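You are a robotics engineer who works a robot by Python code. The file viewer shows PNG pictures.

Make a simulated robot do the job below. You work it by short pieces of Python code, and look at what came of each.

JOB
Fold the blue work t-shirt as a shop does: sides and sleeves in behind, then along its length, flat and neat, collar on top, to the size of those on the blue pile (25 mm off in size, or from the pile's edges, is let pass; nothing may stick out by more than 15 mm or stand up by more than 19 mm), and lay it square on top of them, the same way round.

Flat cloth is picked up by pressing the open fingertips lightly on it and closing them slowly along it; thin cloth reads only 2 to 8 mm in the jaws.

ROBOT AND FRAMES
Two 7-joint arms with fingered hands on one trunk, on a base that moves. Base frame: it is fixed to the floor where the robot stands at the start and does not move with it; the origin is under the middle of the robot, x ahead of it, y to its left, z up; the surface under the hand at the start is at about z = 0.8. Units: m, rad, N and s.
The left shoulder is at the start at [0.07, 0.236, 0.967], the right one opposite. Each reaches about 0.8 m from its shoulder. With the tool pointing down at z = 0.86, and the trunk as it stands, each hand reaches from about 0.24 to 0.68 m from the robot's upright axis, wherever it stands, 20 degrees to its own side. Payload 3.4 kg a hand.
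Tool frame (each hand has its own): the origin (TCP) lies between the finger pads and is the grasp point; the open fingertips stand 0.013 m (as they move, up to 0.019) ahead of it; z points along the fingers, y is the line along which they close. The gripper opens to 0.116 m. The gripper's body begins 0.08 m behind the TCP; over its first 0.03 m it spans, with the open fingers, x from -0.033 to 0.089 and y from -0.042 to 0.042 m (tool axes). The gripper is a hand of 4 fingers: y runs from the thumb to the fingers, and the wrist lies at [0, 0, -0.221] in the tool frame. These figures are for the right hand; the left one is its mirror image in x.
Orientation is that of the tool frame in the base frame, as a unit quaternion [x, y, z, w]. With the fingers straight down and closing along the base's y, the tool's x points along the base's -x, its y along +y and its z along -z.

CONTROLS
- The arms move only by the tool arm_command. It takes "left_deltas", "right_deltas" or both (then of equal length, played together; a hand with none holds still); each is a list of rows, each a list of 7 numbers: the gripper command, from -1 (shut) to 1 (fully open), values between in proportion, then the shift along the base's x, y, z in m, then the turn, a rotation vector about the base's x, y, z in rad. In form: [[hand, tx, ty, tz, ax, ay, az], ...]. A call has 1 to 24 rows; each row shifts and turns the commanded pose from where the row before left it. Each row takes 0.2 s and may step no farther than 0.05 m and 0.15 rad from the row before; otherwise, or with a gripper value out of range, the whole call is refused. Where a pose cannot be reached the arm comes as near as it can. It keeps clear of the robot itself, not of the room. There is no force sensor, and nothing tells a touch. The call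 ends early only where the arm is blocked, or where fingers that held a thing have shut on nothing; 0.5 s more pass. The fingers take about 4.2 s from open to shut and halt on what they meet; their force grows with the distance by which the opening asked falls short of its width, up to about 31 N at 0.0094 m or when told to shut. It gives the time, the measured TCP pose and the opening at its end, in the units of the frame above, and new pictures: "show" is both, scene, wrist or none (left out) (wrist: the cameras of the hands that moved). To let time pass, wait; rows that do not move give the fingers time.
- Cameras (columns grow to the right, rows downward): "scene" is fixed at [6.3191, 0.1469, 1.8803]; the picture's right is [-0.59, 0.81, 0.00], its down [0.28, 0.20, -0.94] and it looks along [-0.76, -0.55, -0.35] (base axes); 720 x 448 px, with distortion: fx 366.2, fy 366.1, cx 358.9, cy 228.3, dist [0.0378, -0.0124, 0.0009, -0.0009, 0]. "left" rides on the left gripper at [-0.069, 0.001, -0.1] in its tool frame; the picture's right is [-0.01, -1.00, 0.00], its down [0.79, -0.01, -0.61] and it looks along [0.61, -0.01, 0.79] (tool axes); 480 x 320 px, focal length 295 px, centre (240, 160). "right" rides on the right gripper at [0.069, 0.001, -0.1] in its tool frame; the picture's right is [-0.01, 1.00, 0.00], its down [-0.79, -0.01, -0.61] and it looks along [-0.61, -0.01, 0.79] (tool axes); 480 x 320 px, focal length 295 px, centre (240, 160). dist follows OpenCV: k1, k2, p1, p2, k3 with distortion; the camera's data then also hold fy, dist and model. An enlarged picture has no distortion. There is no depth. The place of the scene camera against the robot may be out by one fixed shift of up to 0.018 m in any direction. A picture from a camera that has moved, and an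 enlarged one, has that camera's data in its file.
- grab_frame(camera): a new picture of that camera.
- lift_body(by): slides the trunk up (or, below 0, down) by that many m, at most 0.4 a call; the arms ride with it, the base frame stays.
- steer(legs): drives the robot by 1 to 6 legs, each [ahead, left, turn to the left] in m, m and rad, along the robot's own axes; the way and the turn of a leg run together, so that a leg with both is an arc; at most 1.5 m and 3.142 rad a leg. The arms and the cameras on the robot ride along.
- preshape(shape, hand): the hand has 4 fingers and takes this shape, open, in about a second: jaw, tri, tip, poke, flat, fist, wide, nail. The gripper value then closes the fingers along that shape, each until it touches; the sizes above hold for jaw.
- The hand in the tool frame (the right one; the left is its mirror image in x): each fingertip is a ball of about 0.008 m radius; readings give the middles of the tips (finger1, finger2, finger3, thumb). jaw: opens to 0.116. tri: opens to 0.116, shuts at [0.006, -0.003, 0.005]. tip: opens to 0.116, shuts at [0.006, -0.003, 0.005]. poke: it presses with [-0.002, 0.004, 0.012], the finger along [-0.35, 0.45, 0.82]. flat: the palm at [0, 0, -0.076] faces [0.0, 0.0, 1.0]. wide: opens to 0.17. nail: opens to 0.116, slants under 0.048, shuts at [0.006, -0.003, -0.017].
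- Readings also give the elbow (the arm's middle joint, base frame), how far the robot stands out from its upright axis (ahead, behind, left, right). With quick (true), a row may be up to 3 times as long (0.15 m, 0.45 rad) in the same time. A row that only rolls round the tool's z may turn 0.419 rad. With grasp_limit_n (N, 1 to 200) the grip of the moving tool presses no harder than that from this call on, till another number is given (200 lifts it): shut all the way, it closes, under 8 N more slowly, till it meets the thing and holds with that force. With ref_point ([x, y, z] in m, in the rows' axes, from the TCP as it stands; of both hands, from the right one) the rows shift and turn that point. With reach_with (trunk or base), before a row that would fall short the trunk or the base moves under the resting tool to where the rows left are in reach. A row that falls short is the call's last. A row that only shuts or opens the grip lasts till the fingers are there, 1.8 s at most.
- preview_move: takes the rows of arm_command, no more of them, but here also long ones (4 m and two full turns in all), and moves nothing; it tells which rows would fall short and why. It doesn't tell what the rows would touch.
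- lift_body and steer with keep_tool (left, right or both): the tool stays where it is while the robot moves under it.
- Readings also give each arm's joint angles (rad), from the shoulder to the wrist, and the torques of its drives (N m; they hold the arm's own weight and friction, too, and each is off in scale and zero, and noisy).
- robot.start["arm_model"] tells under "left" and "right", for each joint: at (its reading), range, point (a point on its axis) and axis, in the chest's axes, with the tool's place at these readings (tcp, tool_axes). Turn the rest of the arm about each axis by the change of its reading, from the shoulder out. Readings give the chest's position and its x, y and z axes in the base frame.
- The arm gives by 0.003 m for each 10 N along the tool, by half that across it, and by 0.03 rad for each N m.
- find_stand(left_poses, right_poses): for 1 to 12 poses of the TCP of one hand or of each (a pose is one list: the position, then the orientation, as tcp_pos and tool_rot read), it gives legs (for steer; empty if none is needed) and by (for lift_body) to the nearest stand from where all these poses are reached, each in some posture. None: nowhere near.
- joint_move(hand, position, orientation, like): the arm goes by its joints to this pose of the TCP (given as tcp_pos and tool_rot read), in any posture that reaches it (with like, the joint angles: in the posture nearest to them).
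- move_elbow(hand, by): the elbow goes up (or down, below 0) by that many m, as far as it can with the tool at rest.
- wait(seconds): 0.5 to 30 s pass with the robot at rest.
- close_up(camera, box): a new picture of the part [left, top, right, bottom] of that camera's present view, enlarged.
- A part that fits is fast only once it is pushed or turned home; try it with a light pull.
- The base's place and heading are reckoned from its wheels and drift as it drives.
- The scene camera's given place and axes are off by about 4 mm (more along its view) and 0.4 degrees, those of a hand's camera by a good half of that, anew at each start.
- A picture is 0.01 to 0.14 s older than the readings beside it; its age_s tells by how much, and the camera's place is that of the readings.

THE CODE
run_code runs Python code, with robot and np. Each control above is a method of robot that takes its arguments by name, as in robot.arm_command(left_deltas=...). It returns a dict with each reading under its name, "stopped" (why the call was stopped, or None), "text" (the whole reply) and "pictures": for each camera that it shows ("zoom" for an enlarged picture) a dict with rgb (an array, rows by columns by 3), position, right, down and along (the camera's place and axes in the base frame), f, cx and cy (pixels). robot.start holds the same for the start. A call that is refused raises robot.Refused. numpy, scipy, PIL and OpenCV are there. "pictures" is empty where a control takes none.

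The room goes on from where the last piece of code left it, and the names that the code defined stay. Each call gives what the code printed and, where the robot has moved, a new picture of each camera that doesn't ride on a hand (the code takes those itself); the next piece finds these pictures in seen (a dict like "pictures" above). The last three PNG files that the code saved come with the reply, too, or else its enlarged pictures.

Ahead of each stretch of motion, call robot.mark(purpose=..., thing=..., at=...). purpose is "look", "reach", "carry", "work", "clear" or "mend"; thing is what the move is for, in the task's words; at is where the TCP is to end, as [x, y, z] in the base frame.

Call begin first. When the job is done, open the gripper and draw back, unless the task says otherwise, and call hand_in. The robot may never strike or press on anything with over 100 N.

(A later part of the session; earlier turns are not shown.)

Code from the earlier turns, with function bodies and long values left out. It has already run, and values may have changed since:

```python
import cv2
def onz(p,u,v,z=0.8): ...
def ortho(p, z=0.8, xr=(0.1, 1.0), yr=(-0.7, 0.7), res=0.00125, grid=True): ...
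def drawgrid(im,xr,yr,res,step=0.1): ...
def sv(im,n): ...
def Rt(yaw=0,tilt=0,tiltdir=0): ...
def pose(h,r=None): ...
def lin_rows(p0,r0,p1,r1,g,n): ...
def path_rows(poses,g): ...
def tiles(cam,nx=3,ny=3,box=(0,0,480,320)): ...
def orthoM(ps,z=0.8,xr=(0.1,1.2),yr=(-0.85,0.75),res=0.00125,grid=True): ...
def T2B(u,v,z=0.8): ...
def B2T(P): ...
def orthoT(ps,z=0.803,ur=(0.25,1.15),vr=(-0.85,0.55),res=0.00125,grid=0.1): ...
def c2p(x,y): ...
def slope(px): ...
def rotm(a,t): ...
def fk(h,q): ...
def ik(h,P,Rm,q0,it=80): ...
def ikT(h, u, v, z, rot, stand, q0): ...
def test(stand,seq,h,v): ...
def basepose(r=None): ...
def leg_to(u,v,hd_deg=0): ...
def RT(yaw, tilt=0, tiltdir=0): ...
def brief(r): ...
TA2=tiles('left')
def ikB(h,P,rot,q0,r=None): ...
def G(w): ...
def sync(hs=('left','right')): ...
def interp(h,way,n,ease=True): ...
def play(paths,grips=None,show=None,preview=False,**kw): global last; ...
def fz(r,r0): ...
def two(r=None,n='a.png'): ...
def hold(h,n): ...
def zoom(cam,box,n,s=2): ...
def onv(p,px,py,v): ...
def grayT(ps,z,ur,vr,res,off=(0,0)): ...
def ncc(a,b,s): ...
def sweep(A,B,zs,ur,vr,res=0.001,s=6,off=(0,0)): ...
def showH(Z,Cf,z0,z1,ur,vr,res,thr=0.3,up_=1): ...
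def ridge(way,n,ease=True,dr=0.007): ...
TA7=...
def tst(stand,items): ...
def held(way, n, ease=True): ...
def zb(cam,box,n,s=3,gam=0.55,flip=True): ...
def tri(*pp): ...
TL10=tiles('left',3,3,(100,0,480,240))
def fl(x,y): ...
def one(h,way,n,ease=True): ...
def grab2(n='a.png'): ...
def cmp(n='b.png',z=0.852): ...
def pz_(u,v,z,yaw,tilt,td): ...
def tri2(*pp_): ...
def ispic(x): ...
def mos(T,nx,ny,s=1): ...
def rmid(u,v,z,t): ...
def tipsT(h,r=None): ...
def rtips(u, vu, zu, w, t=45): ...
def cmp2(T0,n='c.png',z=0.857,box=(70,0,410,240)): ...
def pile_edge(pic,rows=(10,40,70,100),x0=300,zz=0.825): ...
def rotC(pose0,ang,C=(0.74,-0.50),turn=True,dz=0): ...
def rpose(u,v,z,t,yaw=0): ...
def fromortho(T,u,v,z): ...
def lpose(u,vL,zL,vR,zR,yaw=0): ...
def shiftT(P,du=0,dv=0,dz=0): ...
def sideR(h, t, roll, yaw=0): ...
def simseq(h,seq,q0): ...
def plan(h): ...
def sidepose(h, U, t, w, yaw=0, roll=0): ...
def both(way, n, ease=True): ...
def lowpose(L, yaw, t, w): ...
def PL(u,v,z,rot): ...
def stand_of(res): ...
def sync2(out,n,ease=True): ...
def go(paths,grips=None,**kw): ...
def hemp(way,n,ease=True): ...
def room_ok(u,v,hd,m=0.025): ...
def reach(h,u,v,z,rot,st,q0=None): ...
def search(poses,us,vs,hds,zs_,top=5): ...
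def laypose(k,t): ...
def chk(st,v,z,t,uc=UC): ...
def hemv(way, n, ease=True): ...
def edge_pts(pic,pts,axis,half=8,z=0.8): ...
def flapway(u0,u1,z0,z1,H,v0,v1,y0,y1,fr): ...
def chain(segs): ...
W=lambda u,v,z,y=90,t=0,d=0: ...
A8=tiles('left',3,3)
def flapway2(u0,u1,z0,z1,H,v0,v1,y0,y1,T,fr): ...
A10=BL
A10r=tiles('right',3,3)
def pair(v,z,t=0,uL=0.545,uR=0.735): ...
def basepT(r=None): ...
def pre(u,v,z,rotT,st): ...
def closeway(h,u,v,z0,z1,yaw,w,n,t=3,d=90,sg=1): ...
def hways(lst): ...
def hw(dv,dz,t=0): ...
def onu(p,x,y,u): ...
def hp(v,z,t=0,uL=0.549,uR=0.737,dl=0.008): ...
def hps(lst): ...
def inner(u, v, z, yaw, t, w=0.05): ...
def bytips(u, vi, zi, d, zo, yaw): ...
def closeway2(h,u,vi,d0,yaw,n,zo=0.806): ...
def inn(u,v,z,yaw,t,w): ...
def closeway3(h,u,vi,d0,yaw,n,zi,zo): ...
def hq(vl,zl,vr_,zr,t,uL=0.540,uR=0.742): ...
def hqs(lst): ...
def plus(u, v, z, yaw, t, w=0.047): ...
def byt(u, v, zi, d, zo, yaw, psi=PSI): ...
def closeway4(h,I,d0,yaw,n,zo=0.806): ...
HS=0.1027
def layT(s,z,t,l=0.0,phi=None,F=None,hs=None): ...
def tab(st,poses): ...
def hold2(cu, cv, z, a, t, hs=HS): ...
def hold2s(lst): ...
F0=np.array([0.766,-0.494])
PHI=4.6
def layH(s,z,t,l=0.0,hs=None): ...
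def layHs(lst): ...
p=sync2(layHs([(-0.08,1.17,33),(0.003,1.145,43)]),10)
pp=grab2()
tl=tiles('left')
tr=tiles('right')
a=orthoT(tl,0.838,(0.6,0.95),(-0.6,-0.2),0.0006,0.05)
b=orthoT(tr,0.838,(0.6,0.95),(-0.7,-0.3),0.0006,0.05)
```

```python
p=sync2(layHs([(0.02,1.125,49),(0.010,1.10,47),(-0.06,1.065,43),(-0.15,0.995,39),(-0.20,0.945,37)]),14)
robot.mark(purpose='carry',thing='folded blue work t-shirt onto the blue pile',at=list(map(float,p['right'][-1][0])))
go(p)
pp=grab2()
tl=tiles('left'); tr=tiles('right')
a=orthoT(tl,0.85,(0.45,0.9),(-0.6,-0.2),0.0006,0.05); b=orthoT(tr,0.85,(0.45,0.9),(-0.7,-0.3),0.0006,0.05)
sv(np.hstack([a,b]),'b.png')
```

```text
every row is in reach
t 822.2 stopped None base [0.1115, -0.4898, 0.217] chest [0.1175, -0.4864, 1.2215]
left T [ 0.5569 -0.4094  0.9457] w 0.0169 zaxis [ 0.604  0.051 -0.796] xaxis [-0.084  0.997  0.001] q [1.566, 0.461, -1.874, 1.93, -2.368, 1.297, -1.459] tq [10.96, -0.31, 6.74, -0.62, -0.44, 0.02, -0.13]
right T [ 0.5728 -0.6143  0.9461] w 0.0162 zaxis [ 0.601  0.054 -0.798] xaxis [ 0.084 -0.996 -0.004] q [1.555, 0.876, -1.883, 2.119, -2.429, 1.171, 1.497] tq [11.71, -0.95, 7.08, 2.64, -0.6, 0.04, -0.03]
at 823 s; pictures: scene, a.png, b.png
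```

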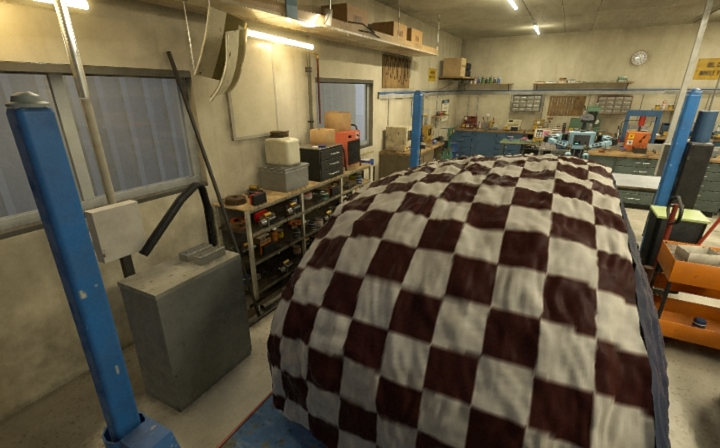

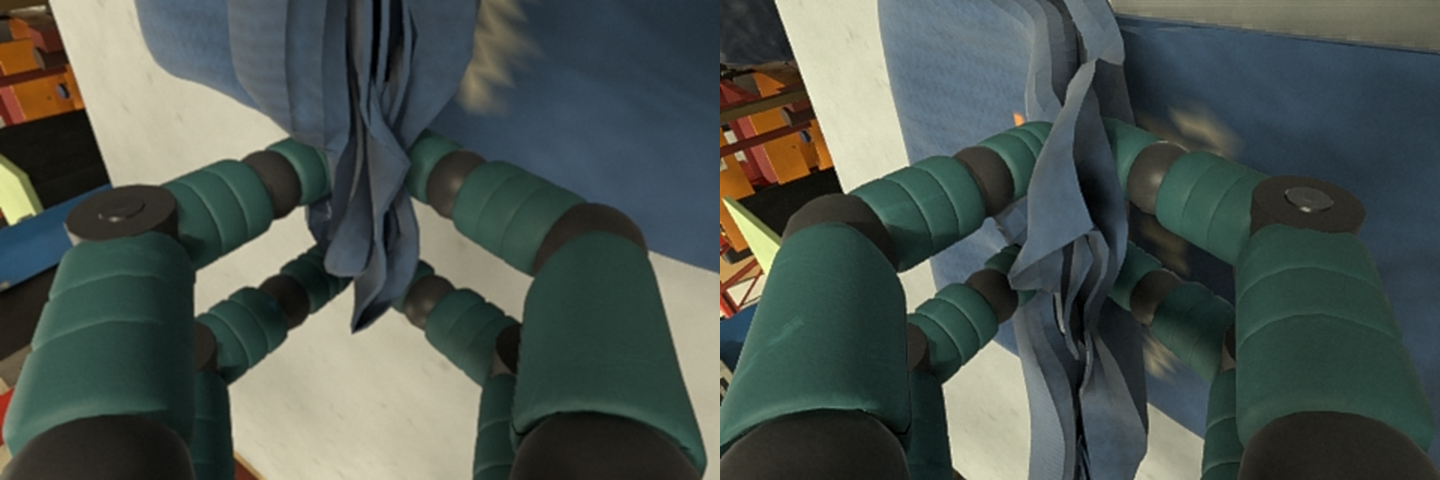

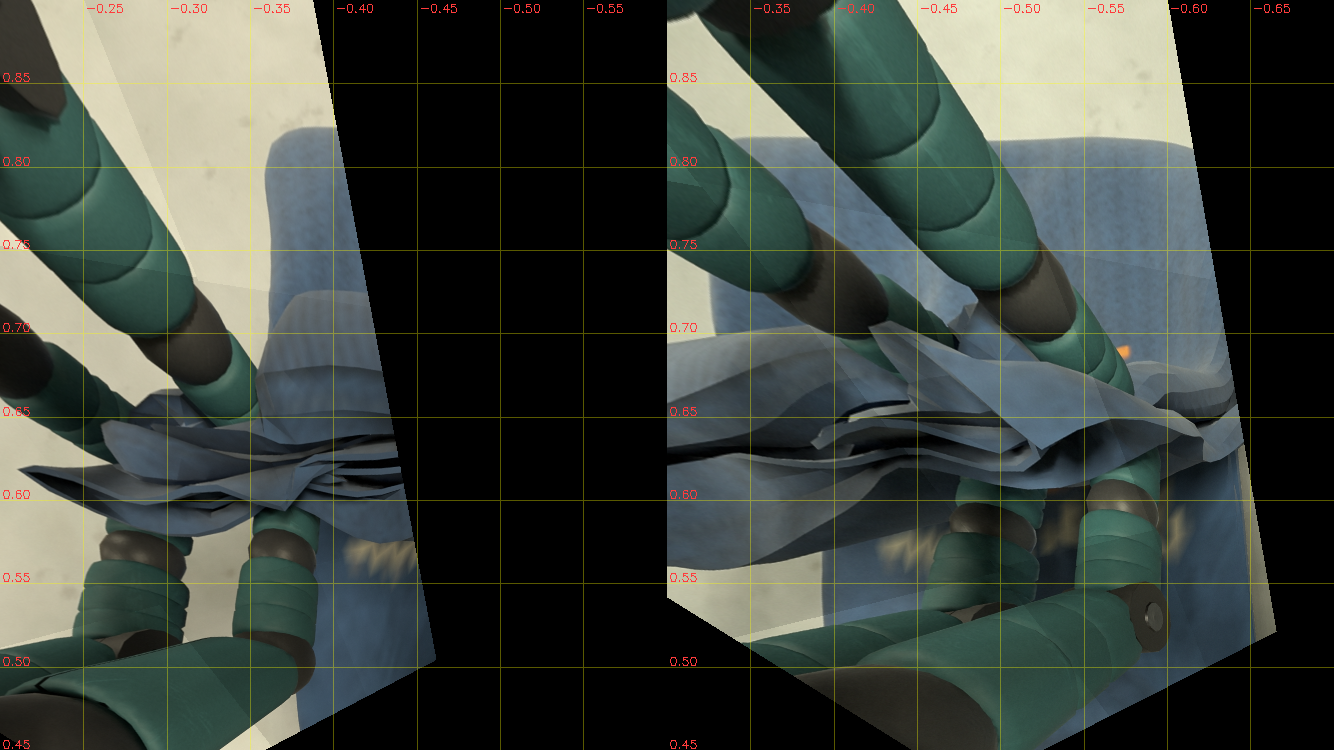

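```python
pp1=pp; tl1,tr1=tl,tr
p=sync2(layHs([(-0.232,0.91,33,0.003),(-0.256,0.88,28,0.004)]),5)
robot.mark(purpose='carry',thing='folded blue work t-shirt onto the blue pile',at=list(map(float,p['right'][-1][0])))
go(p)
pp=grab2()
tl=tiles('left'); tr=tiles('right')
a=orthoT(tl,0.865,(0.4,0.85),(-0.6,-0.2),0.0006,0.05); b=orthoT(tr,0.865,(0.4,0.85),(-0.7,-0.3),0.0006,0.05)
sv(np.hstack([a,b]),'b.png'); print(B2T(pp['left']['position']),B2T(pp['right']['position']))
```

```text
every row is in reach
t 824.2 stopped None base [0.1115, -0.4898, 0.217] chest [0.1174, -0.4864, 1.2215]
left T [ 0.5009 -0.41    0.8806] w 0.0166 zaxis [ 0.467  0.042 -0.883] xaxis [-0.081  0.997  0.005] q [1.461, 0.463, -1.929, 1.962, -2.346, 1.278, -1.419] tq [9.87, 0.13, 6.17, 0.62, -0.13, 0.02, -0.09]
right T [ 0.5168 -0.6141  0.881 ] w 0.0162 zaxis [ 0.469  0.043 -0.882] xaxis [ 0.083 -0.997 -0.004] q [1.433, 0.862, -1.925, 2.142, -2.433, 1.176, 1.539] tq [10.12, 0.18, 6.06, 4.15, -0.39, 0.0, 0.0]
[ 0.45887833 -0.48276172  0.9692    ] [ 0.47607467 -0.68805287  0.9685    ]
at 825 s; pictures: scene, a.png, b.png
```

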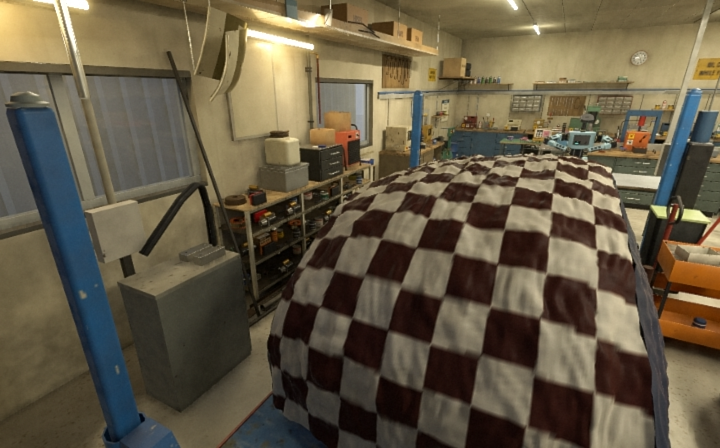

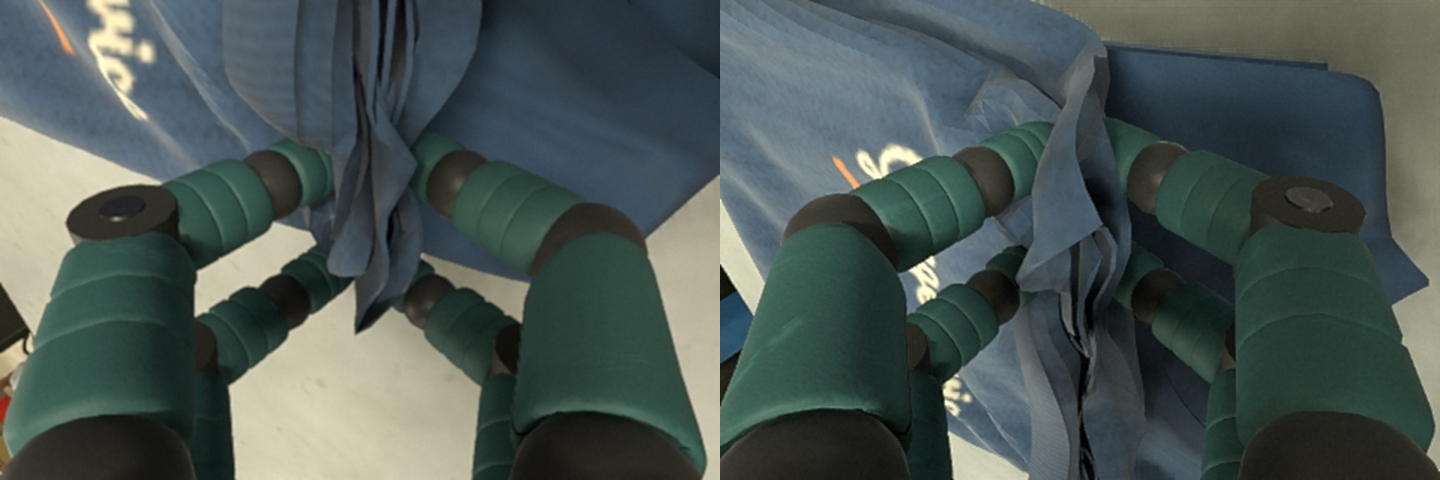

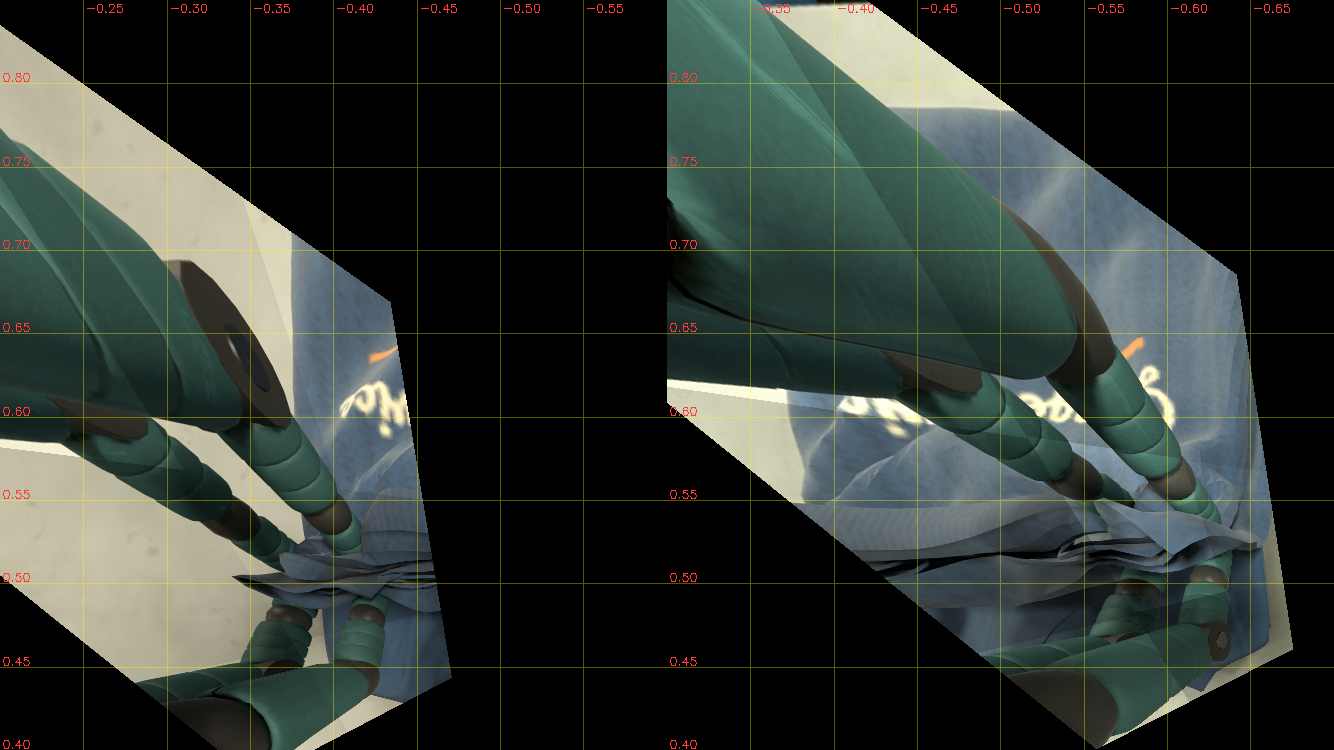

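```python
def ispic(x): return isinstance(x,dict) and 'rgb' in x and 'position' in x
names=list(globals().keys())
for k in names[-140:]:
    x=globals()[k]
    try:
        if ispic(x): print(k,'pic',B2T(x['position']).round(2))
        elif isinstance(x,(list,tuple)) and len(x) and ispic(x[0]): print(k,'list',len(x),B2T(x[0]['position']).round(2))
        elif isinstance(x,dict) and any(ispic(y) for y in x.values()): print(k,'dict',{h:B2T(y['position']).round(2) for h,y in x.items() if ispic(y)})
    except Exception as e: pass
import os; print(sorted(os.listdir('.'),key=os.path.getmtime)[-20:])
```

```text
TLm list 12 [ 0.6  -0.26  1.19]
TLn list 12 [ 0.51 -0.27  1.19]
sc pic [ 6.28 -0.73  1.88]
tl list 9 [ 0.46 -0.48  0.97]
z1 pic [0.61 0.31 1.  ]
A0 list 4 [ 0.51 -0.27  1.19]
B0 list 4 [ 0.52 -0.36  1.02]
z2 pic [0.82 0.32 0.98]
zs_ pic [ 6.28 -0.73  1.88]
z3 pic [ 6.28 -0.73  1.88]
z4 pic [ 0.49 -0.71  1.44]
A2 list 9 [0.74 0.27 1.02]
Zc pic [ 0.66 -0.24  1.14]
Zd pic [ 0.61 -0.13  0.98]
B2 list 4 [ 0.68 -0.12  1.02]
B4 list 6 [ 0.69 -0.03  0.99]
TR list 9 [ 0.56 -0.4   1.18]
BL list 4 [0.76 0.33 0.96]
BR list 4 [ 0.66 -0.05  0.96]
pp0 dict {'left': array([0.37, 0.27, 0.92]), 'right': array([ 0.44, -0.33,  0.92])}
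z1b pic [0.62 0.33 1.09]
A5 list 9 [0.62 0.33 1.09]
A6 list 9 [0.77 0.32 1.09]
A6r list 9 [ 0.71 -0.37  1.09]
B7 list 4 [0.69 0.25 0.97]
A8 list 9 [0.72 0.35 1.09]
A9 list 9 [0.69 0.36 1.09]
A10 list 9 [0.66 0.35 1.09]
A10r list 9 [ 0.68 -0.39  1.09]
tr list 9 [ 0.48 -0.69  0.97]
zl pic [ 0.7  -0.47  1.22]
zr pic [ 0.71 -0.67  1.22]
pp1 dict {'left': array([ 0.5 , -0.48,  1.03]), 'right': array([ 0.52, -0.69,  1.03])}
tl1 list 9 [ 0.5  -0.48  1.03]
tr1 list 9 [ 0.52 -0.69  1.03]
['z4.png', 'z3.png', 'r.png', 'z.png', 'z1.png', 'z2.png', 'o2.png', 'l0.png', 'l.png', 's.png', 'o.png', 'h.png', 'c.png', 'a.png', 'b.png', '.new', '.shown', '.mark', 'pics', '.link']
at 825 s; pictures: none, as the robot has not moved
```

```python
ims=[orthoT(x,0.82,(0.35,1.0),(-0.25,0.35),0.00125,0.05) for x in (A8,A10,A10r)]
sv(np.hstack(ims),'a.png')
```

```text
at 825 s; pictures: a.png
```

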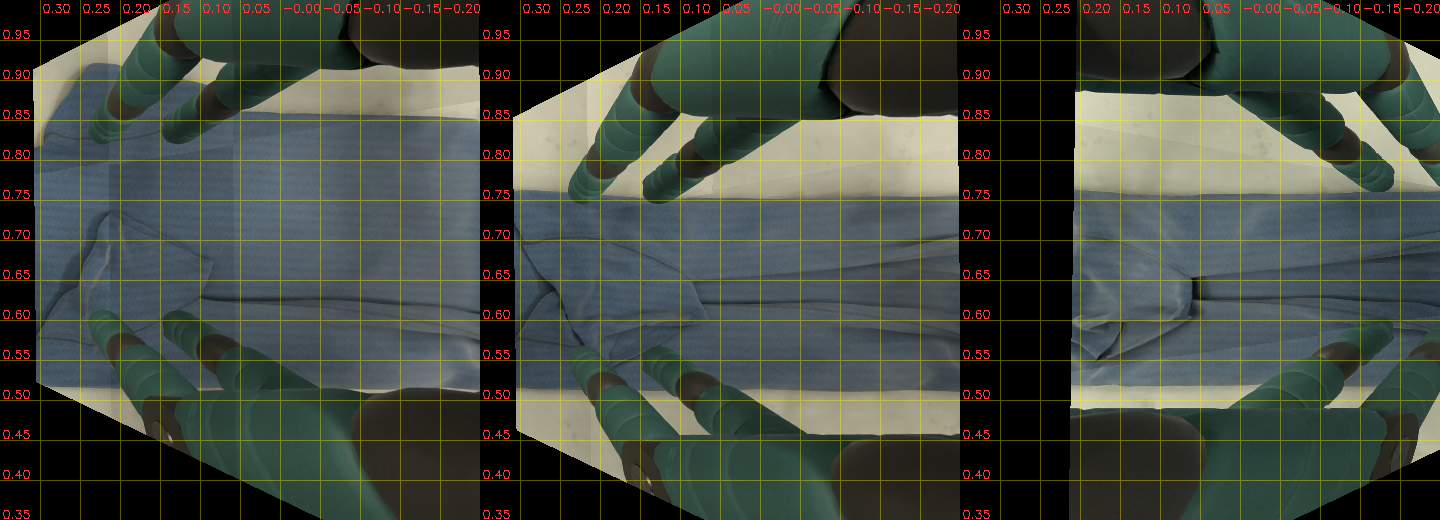

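```python
def orange(im):
    r,g,b=[im[...,k].astype(int) for k in range(3)]
    return (r>190)&(r-g>45)&(r-b>80)&(g>90)
for k in list(globals().keys()):
    x=globals()[k]; ps=None
    try:
        if ispic(x): ps=[x]
        elif isinstance(x,(list,tuple)) and len(x) and ispic(x[0]): ps=list(x)
        elif isinstance(x,dict) and any(ispic(y) for y in x.values()): ps=[y for y in x.values() if ispic(y)]
    except Exception as e: pass
    if ps:
        P=[]
        for p_ in ps:
            if p_['position'][0]>3: continue
            yy,xx=np.nonzero(orange(p_['rgb']))
            for y_,x_ in list(zip(yy,xx))[::10]:
                q=B2T(onz(p_,x_,y_,0.82))
                if 0.35<q[0]<1.0 and -0.7<q[1]<0.47: P.append(q[:2])
        if len(P)>5: P=np.array(P); print(k,len(ps),B2T(ps[0]['position']).round(2),P.min(0).round(3),P.max(0).round(3))
```

```text
TA1 9 [0.67 0.08 1.58] [0.623 0.185] [0.785 0.189]
TB1 9 [ 0.59 -0.46  1.56] [ 0.611 -0.572] [ 0.621 -0.43 ]
zp 1 [ 0.59 -0.46  1.56] [ 0.612 -0.57 ] [ 0.62  -0.435]
zp2 1 [ 0.59 -0.46  1.56] [ 0.612 -0.571] [ 0.621 -0.428]
TA2 9 [0.77 0.21 1.46] [0.625 0.187] [0.785 0.192]
TB2 9 [ 0.77 -0.33  1.44] [ 0.606 -0.575] [ 0.614 -0.414]
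A3 1 [0.56 0.4  0.95] [0.611 0.208] [0.645 0.212]
TA4 4 [0.62 0.43 1.09] [0.525 0.185] [0.657 0.201]
TB4 4 [ 0.62 -0.37  1.09] [0.541 0.146] [0.661 0.175]
TA6 12 [0.61 0.42 1.16] [0.529 0.179] [0.686 0.191]
TB6 12 [ 0.61 -0.36  1.16] [0.535 0.162] [0.69  0.187]
TA7 12 [0.63 0.39 1.17] [0.565 0.178] [0.719 0.192]
TB7 12 [ 0.64 -0.33  1.17] [0.571 0.159] [0.724 0.178]
TA8 6 [ 0.4  -0.34  1.31] [ 0.607 -0.574] [ 0.614 -0.432]
TB8 6 [ 0.4  -0.64  1.31] [ 0.611 -0.569] [ 0.621 -0.425]
TA9 12 [ 0.58 -0.27  1.2 ] [ 0.614 -0.588] [ 0.62  -0.414]
TB9 12 [ 0.59 -0.72  1.2 ] [ 0.619 -0.54 ] [ 0.625 -0.373]
TL10 9 [ 0.45 -0.26  1.2 ] [ 0.627 -0.588] [ 0.642 -0.414]
pp 2 [ 0.46 -0.48  0.97] [ 0.708 -0.54 ] [ 0.72  -0.397]
REF 4 [ 0.56 -0.26  1.2 ] [ 0.612 -0.59 ] [ 0.623 -0.415]
T1 4 [ 0.56 -0.26  1.2 ] [ 0.593 -0.6  ] [ 0.609 -0.434]
T2 4 [ 0.56 -0.26  1.2 ] [ 0.565 -0.613] [ 0.593 -0.473]
T3 4 [ 0.56 -0.26  1.2 ] [ 0.568 -0.611] [ 0.595 -0.471]
pL2 1 [ 0.56 -0.26  1.2 ] [ 0.568 -0.61 ] [ 0.593 -0.472]
pL3 1 [ 0.56 -0.26  1.2 ] [ 0.59  -0.477] [ 0.592 -0.471]
TLa 12 [ 0.56 -0.26  1.2 ] [ 0.568 -0.611] [ 0.594 -0.472]
TLb 12 [ 0.64 -0.26  1.2 ] [ 0.557 -0.61 ] [ 0.582 -0.472]
T4 4 [ 0.64 -0.26  1.2 ] [ 0.557 -0.617] [ 0.581 -0.474]
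TLc 9 [ 0.53 -0.35  1.12] [ 0.57  -0.616] [ 0.599 -0.468]
pA 1 [ 0.61 -0.44  0.96] [ 0.581 -0.506] [ 0.587 -0.44 ]
pB 1 [ 0.61 -0.43  0.96] [ 0.577 -0.492] [ 0.587 -0.439]
pC 1 [ 0.61 -0.41  0.97] [ 0.569 -0.447] [ 0.58  -0.412]
pD 1 [ 0.61 -0.39  0.97] [ 0.576 -0.481] [ 0.587 -0.416]
TLd 12 [ 0.6  -0.27  1.18] [ 0.573 -0.591] [ 0.591 -0.423]
TLe 12 [ 0.66 -0.23  1.15] [ 0.565 -0.598] [ 0.58  -0.432]
TLf 12 [ 0.62 -0.25  1.18] [ 0.585 -0.589] [ 0.605 -0.429]
TLg 12 [ 0.53 -0.26  1.18] [ 0.594 -0.589] [ 0.62  -0.427]
TLh 12 [ 0.53 -0.24  1.18] [ 0.595 -0.591] [ 0.62  -0.425]
T5 4 [ 0.53 -0.24  1.18] [ 0.595 -0.59 ] [ 0.62  -0.425]
T6 4 [ 0.53 -0.24  1.18] [ 0.594 -0.586] [ 0.618 -0.426]
TLi 12 [ 0.57 -0.23  1.19] [ 0.594 -0.589] [ 0.606 -0.446]
T7 4 [ 0.57 -0.23  1.19] [ 0.595 -0.594] [ 0.605 -0.438]
T8 4 [ 0.57 -0.23  1.19] [ 0.593 -0.602] [ 0.605 -0.441]
T9 4 [ 0.57 -0.23  1.19] [ 0.593 -0.625] [ 0.606 -0.449]
TLj 12 [ 0.57 -0.25  1.19] [ 0.59  -0.627] [ 0.611 -0.466]
pRc 1 [ 0.67 -0.84  0.99] [ 0.571 -0.504] [ 0.594 -0.311]
TLk 9 [ 0.57 -0.25  1.19] [ 0.59  -0.624] [ 0.61  -0.466]
TLl 12 [ 0.5  -0.27  1.17] [ 0.601 -0.625] [ 0.623 -0.465]
TLm 12 [ 0.6  -0.26  1.19] [ 0.588 -0.582] [ 0.606 -0.432]
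TLn 12 [ 0.51 -0.27  1.19] [ 0.6   -0.583] [ 0.617 -0.432]
tl 9 [ 0.46 -0.48  0.97] [ 0.709 -0.418] [ 0.721 -0.396]
tr 9 [ 0.48 -0.69  0.97] [ 0.706 -0.54 ] [ 0.722 -0.523]
tr1 9 [ 0.52 -0.69  1.03] [ 0.716 -0.558] [ 0.722 -0.55 ]
at 825 s; pictures: none, as the robot has not moved
```

```python
ims=[orthoT(TA2,0.803,(0.4,1.0),(-0.1,0.47),0.00125,0.05),orthoT(TA7,0.81,(0.4,1.0),(-0.1,0.47),0.00125,0.05),orthoT(TL10,0.85,(0.3,0.9),(-0.77,-0.2),0.00125,0.05)]
sv(np.hstack(ims),'a.png')
def orangeT(ps,z):
    P=[]
    for p_ in ps:
        yy,xx=np.nonzero(orange(p_['rgb']))
        for y_,x_ in list(zip(yy,xx))[::5]: P.append(B2T(onz(p_,x_,y_,z))[:2])
    return np.array(P)
for z in (0.85,0.855,0.86):
    for nm,ps in (('tl',tl),('tr',tr),('tr1',tr1)):
        P=orangeT(ps,z); P=P[(P[:,0]<0.8)&(P[:,0]>0.5)]; print(z,nm,P.mean(0).round(4),P.min(0).round(3),P.max(0).round(3))
```

```text
0.85 tl [ 0.6627 -0.4206] [ 0.658 -0.431] [ 0.668 -0.413]
0.85 tr [ 0.6662 -0.5641] [ 0.659 -0.57 ] [ 0.672 -0.556]
0.85 tr1 [ 0.6896 -0.574 ] [ 0.686 -0.577] [ 0.692 -0.571]
0.855 tl [ 0.6542 -0.4232] [ 0.65  -0.433] [ 0.659 -0.416]
0.855 tr [ 0.6581 -0.5693] [ 0.651 -0.575] [ 0.664 -0.561]
0.855 tr1 [ 0.6848 -0.5773] [ 0.682 -0.58 ] [ 0.687 -0.574]
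0.86 tl [ 0.6456 -0.4258] [ 0.642 -0.435] [ 0.651 -0.419]
0.86 tr [ 0.6501 -0.5746] [ 0.643 -0.58 ] [ 0.655 -0.567]
0.86 tr1 [ 0.6799 -0.5805] [ 0.677 -0.583] [ 0.682 -0.577]
at 825 s; pictures: a.png
```

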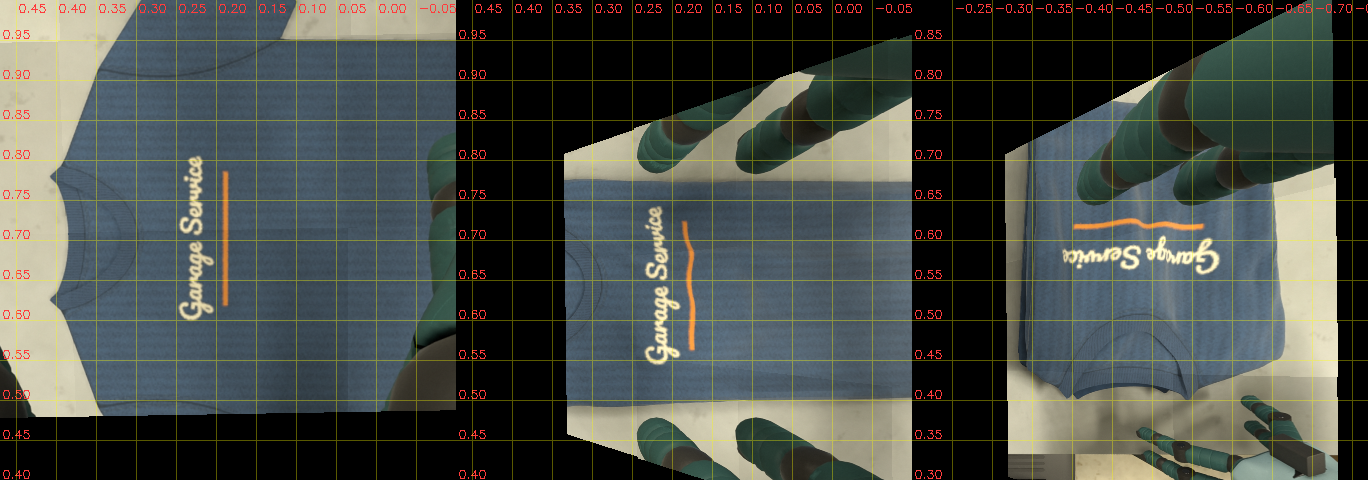

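```python
def layD(sl,sr,z,t,l=0.004):
    e=np.array([np.cos(np.radians(PHI)),np.sin(np.radians(PHI))]); nrm=np.array([-e[1],e[0]]); c=F0+(sl+sr)/2*e+l*nrm
    a=PHI+np.degrees(np.arctan2(sr-sl,2*HS))
    return hold2(c[0],c[1],z,a,t)
w=layD(-0.284,-0.271,0.869,20)
p=sync2({h:[w[h]] for h in w},4)
go(p)
pp=grab2()
tl2,tr2=tl,tr
tl=tiles('left'); tr=tiles('right')
a=orthoT(tl,0.855,(0.4,0.85),(-0.6,-0.2),0.0006,0.05); b=orthoT(tr,0.855,(0.4,0.85),(-0.7,-0.3),0.0006,0.05)
sv(np.hstack([a,b]),'b.png'); print(B2T(pp['left']['position']),B2T(pp['right']['position']))
for nm,ps in (('tl',tl),('tr',tr)):
    P=orangeT(ps,0.857)
    if len(P): P=P[(P[:,0]<0.8)&(P[:,0]>0.5)]; print(nm,P.mean(0).round(4),P.min(0).round(3),P.max(0).round(3))
```

```text
every row is in reach
t 826.0 stopped None base [0.1115, -0.4898, 0.217] chest [0.1175, -0.4864, 1.2227]
left T [ 0.4733 -0.4123  0.8702] w 0.0162 zaxis [ 0.341  0.049 -0.939] xaxis [-0.142  0.99   0.   ] q [1.433, 0.457, -1.899, 1.955, -2.211, 1.3, -1.414] tq [9.61, -0.67, 5.76, 0.83, 0.24, 0.18, -0.01]
right T [ 0.5016 -0.6151  0.8703] w 0.0162 zaxis [ 0.342  0.053 -0.938] xaxis [ 0.143 -0.99  -0.004] q [1.457, 0.859, -1.936, 2.101, -2.251, 1.134, 1.395] tq [10.07, 0.04, 5.51, 4.14, 0.12, 0.03, -0.12]
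[ 0.44840504 -0.48543009  0.9647    ] [ 0.47774742 -0.6898027   0.9635    ]
tr [ 0.635  -0.5672] [ 0.63  -0.572] [ 0.641 -0.561]
at 826 s; pictures: scene, a.png, b.png
```

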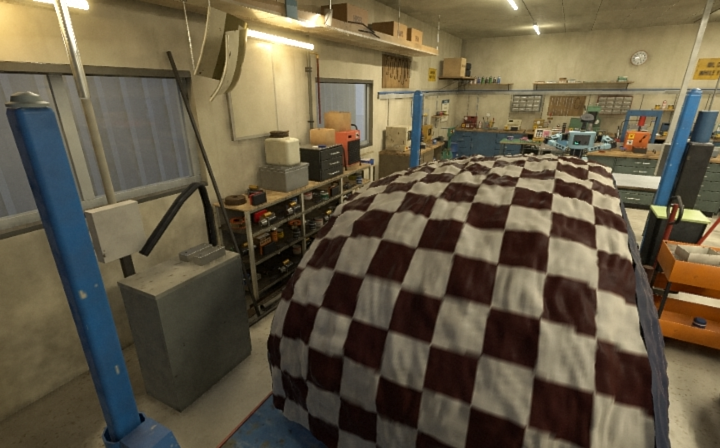

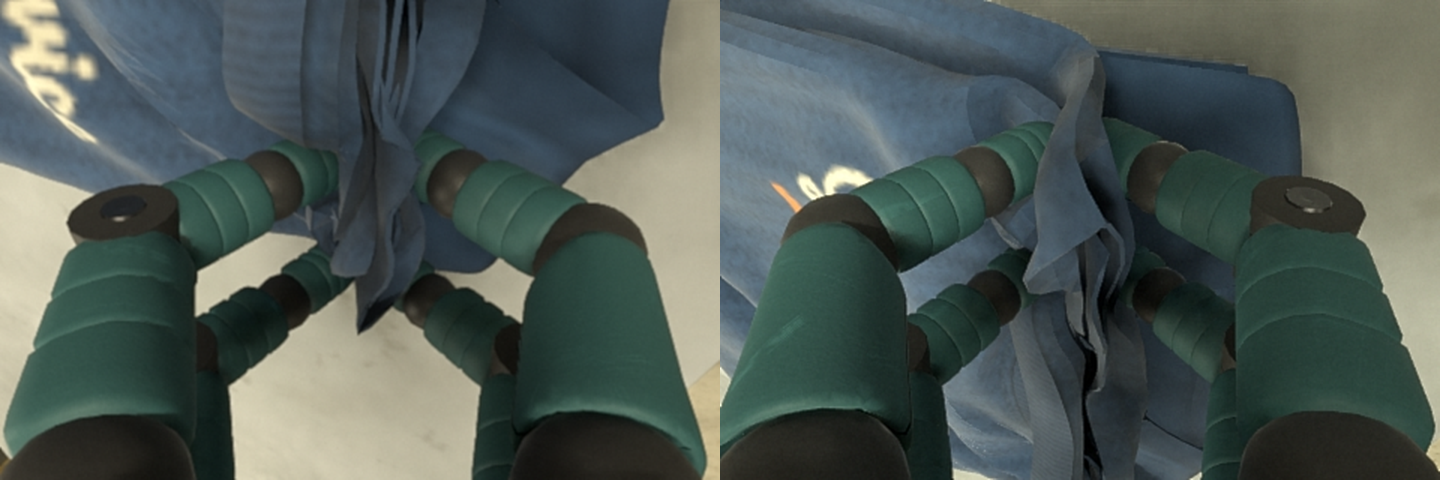

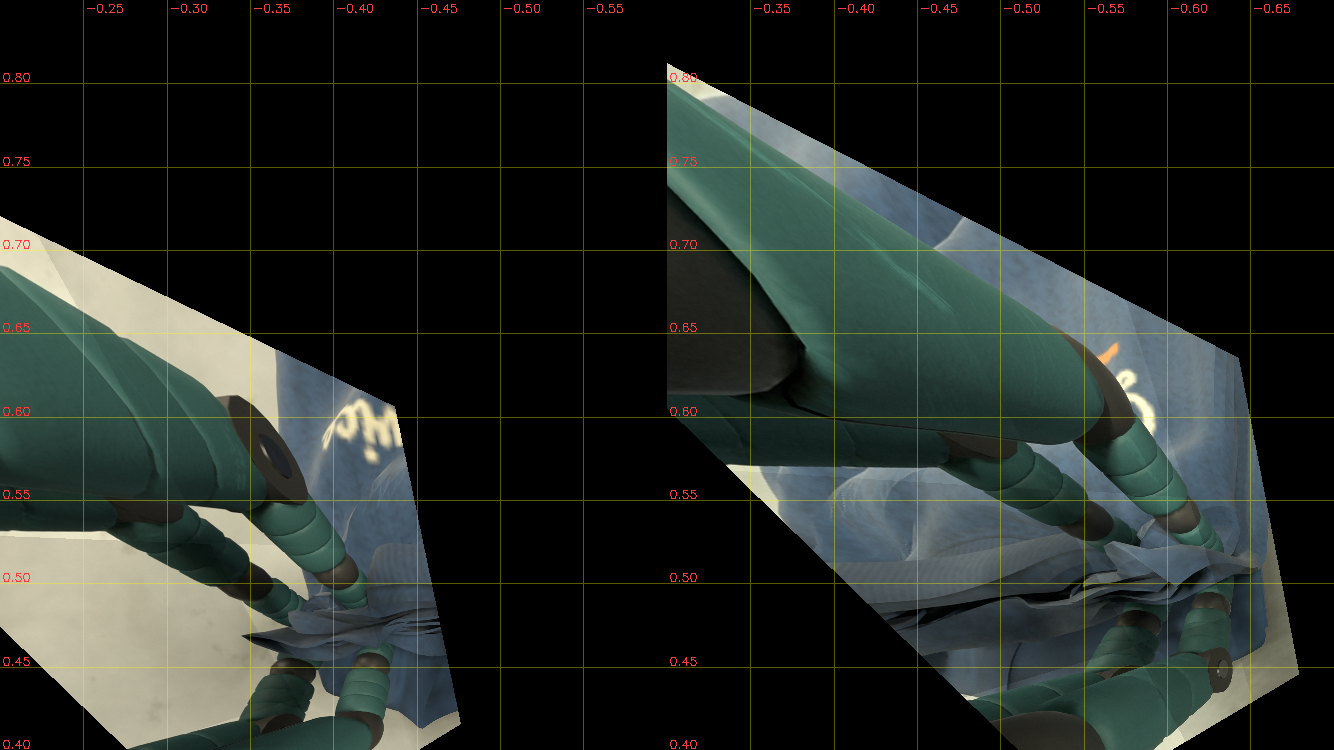

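```python
robot.mark(purpose='clear',thing='shoulders of the folded blue t-shirt',at=list(map(float,layD(-0.309,-0.296,0.866,8)['right'][0])))
ws=[layD(-0.284,-0.271,0.869,20),layD(-0.288,-0.275,0.869,17),layD(-0.309,-0.296,0.866,8)]
seg=lambda w:{h:[w[h]] for h in w}
p=chain([(seg(ws[1]),4,False),(seg(ws[2]),7,False)])
n=len(p['left'])-1
g=[G(x) for x in np.minimum(0.055,0.018+0.0058*np.arange(1,n+1))]
go(p,{'left':g,'right':g})
pp=grab2()
tl3,tr3=tl,tr
tl=tiles('left'); tr=tiles('right')
a=orthoT(tl,0.855,(0.35,0.7),(-0.55,-0.25),0.0005,0.05); b=orthoT(tr,0.855,(0.35,0.7),(-0.7,-0.4),0.0005,0.05)
sv(np.hstack([a,b]),'b.png'); print(tipsT('left'),tipsT('right'))
```

```text
every row is in reach
t 830.0 stopped None base [0.1115, -0.4898, 0.217] chest [0.1173, -0.4864, 1.2227]
left T [ 0.448  -0.414   0.8673] w 0.0544 zaxis [ 0.142  0.024 -0.99 ] xaxis [-0.14   0.99   0.004] q [1.419, 0.471, -1.845, 1.906, -1.974, 1.299, -1.552] tq [10.4, -0.01, 6.07, 0.4, -0.05, -0.03, 0.0]
right T [ 0.4776 -0.6176  0.8667] w 0.0544 zaxis [ 0.141  0.023 -0.99 ] xaxis [ 0.143 -0.99  -0.002] q [1.464, 0.829, -1.901, 2.032, -1.974, 1.19, 1.246] tq [10.6, -0.94, 6.15, 3.73, -0.14, 0.06, -0.06]
[[ 0.4855 -0.428   0.8673]
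 [ 0.4804 -0.391   0.8672]
 [ 0.412  -0.3997  0.8576]
 [ 0.4169 -0.4369  0.8565]] [[ 0.4465 -0.6411  0.8566]
 [ 0.4405 -0.6036  0.8564]
 [ 0.511  -0.594   0.867 ]
 [ 0.5159 -0.6302  0.8673]]
at 830 s; pictures: scene, a.png, b.png
```

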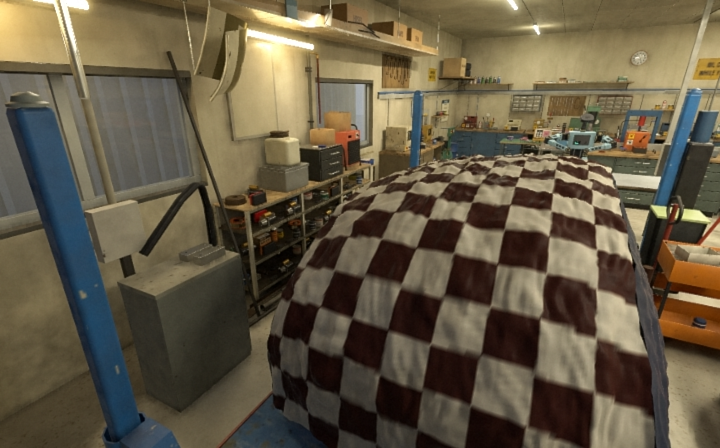

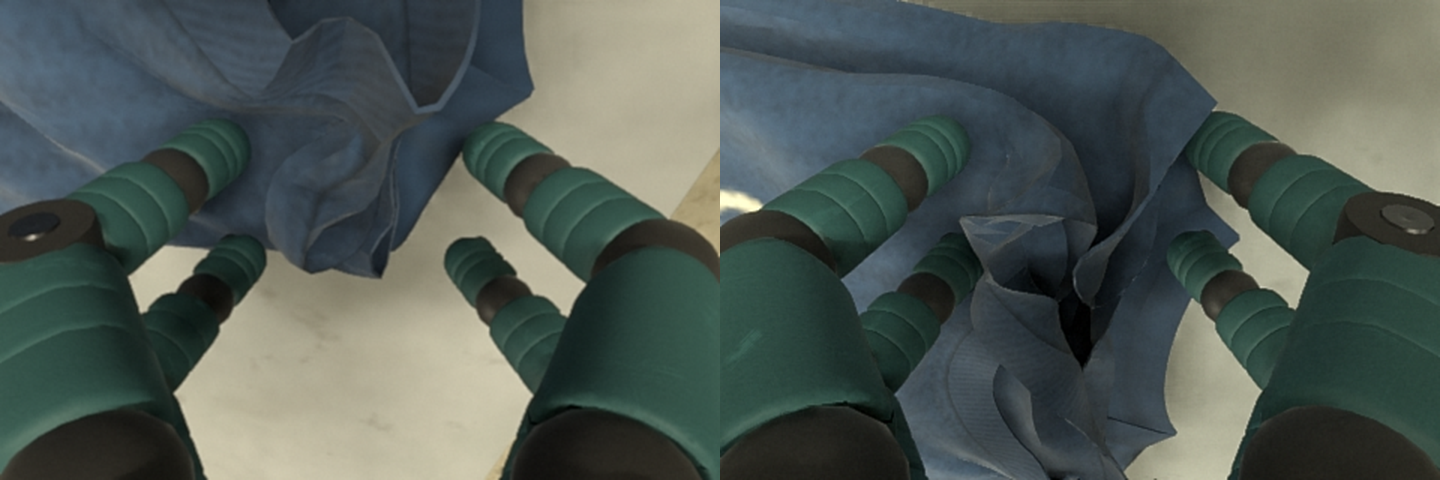

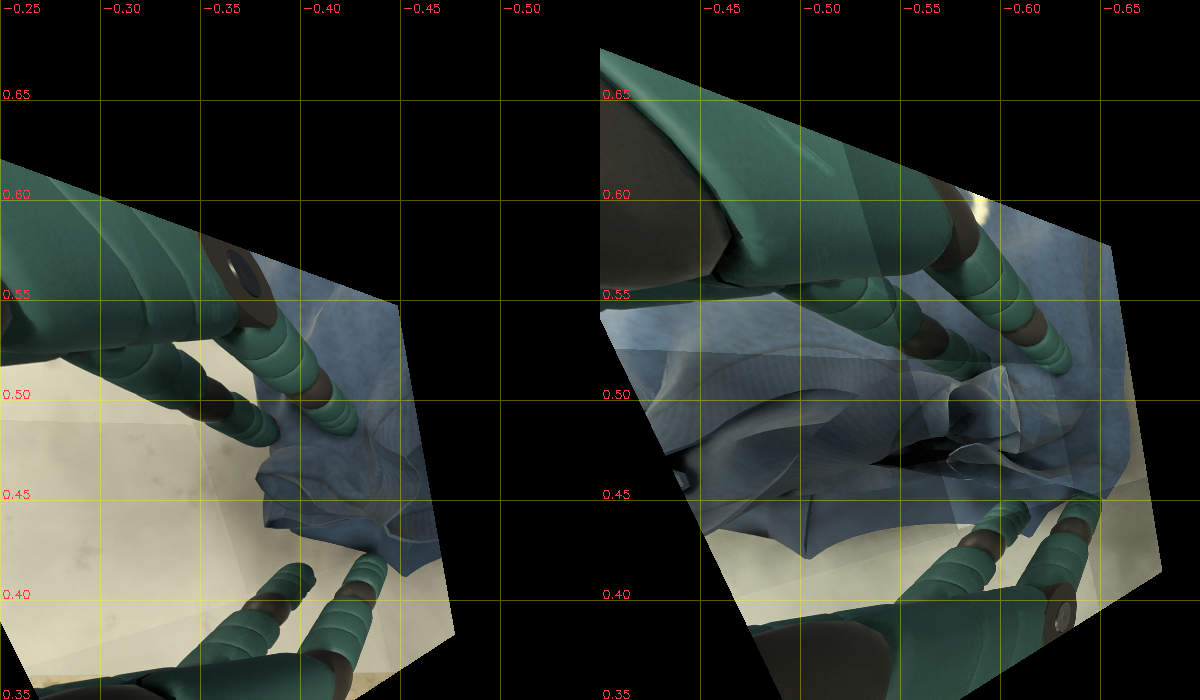

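```python
z1=zoom('left',[120,0,390,200],'a.png',2.5); z2=zoom('right',[90,0,400,320],'b.png',2.5)
```

```text
Traceback (most recent call last):
  File "code319", line 1, in <module>
    z1=zoom('left',[120,0,390,200],'a.png',2.5); z2=zoom('right',[90,0,400,320],'b.png',2.5)
  File "code22", line 3, in zoom
    p=robot.close_up(camera=cam,box=box)['pictures']['zoom']; up(p,n,s); return p
                                                              ~~^^^^^^^
  File "code2", line 6, in up
    im=Image.fromarray(p['rgb']); im.resize((im.width*s,im.height*s),Image.LANCZOS).save(name)
                                  ~~~~~~~~~^^^^^^^^^^^^^^^^^^^^^^^^^^^^^^^^^^^^^^^^
TypeError: 'float' object cannot be interpreted as an integer
at 830 s; pictures: 2277_zoom.png
```

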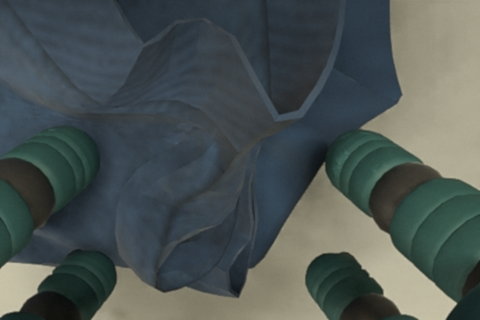

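```python
def enh(p,n,s=3,lo=20,hi=150):
    im=cv2.resize(p['rgb'],None,fx=s,fy=s,interpolation=cv2.INTER_CUBIC).astype(np.float32)
    sv((np.clip((im-lo)/(hi-lo),0,1)**0.85*255).astype(np.uint8),n)
z1=robot.close_up(camera='left',box=[120,0,390,200])['pictures']['zoom']; enh(z1,'a.png')
z2=robot.close_up(camera='right',box=[90,0,400,207])['pictures']['zoom']; enh(z2,'b.png')
z3=robot.close_up(camera='right',box=[110,140,380,320])['pictures']['zoom']; enh(z3,'c.png')
```

```text
at 830 s; pictures: a.png, b.png, c.png
```

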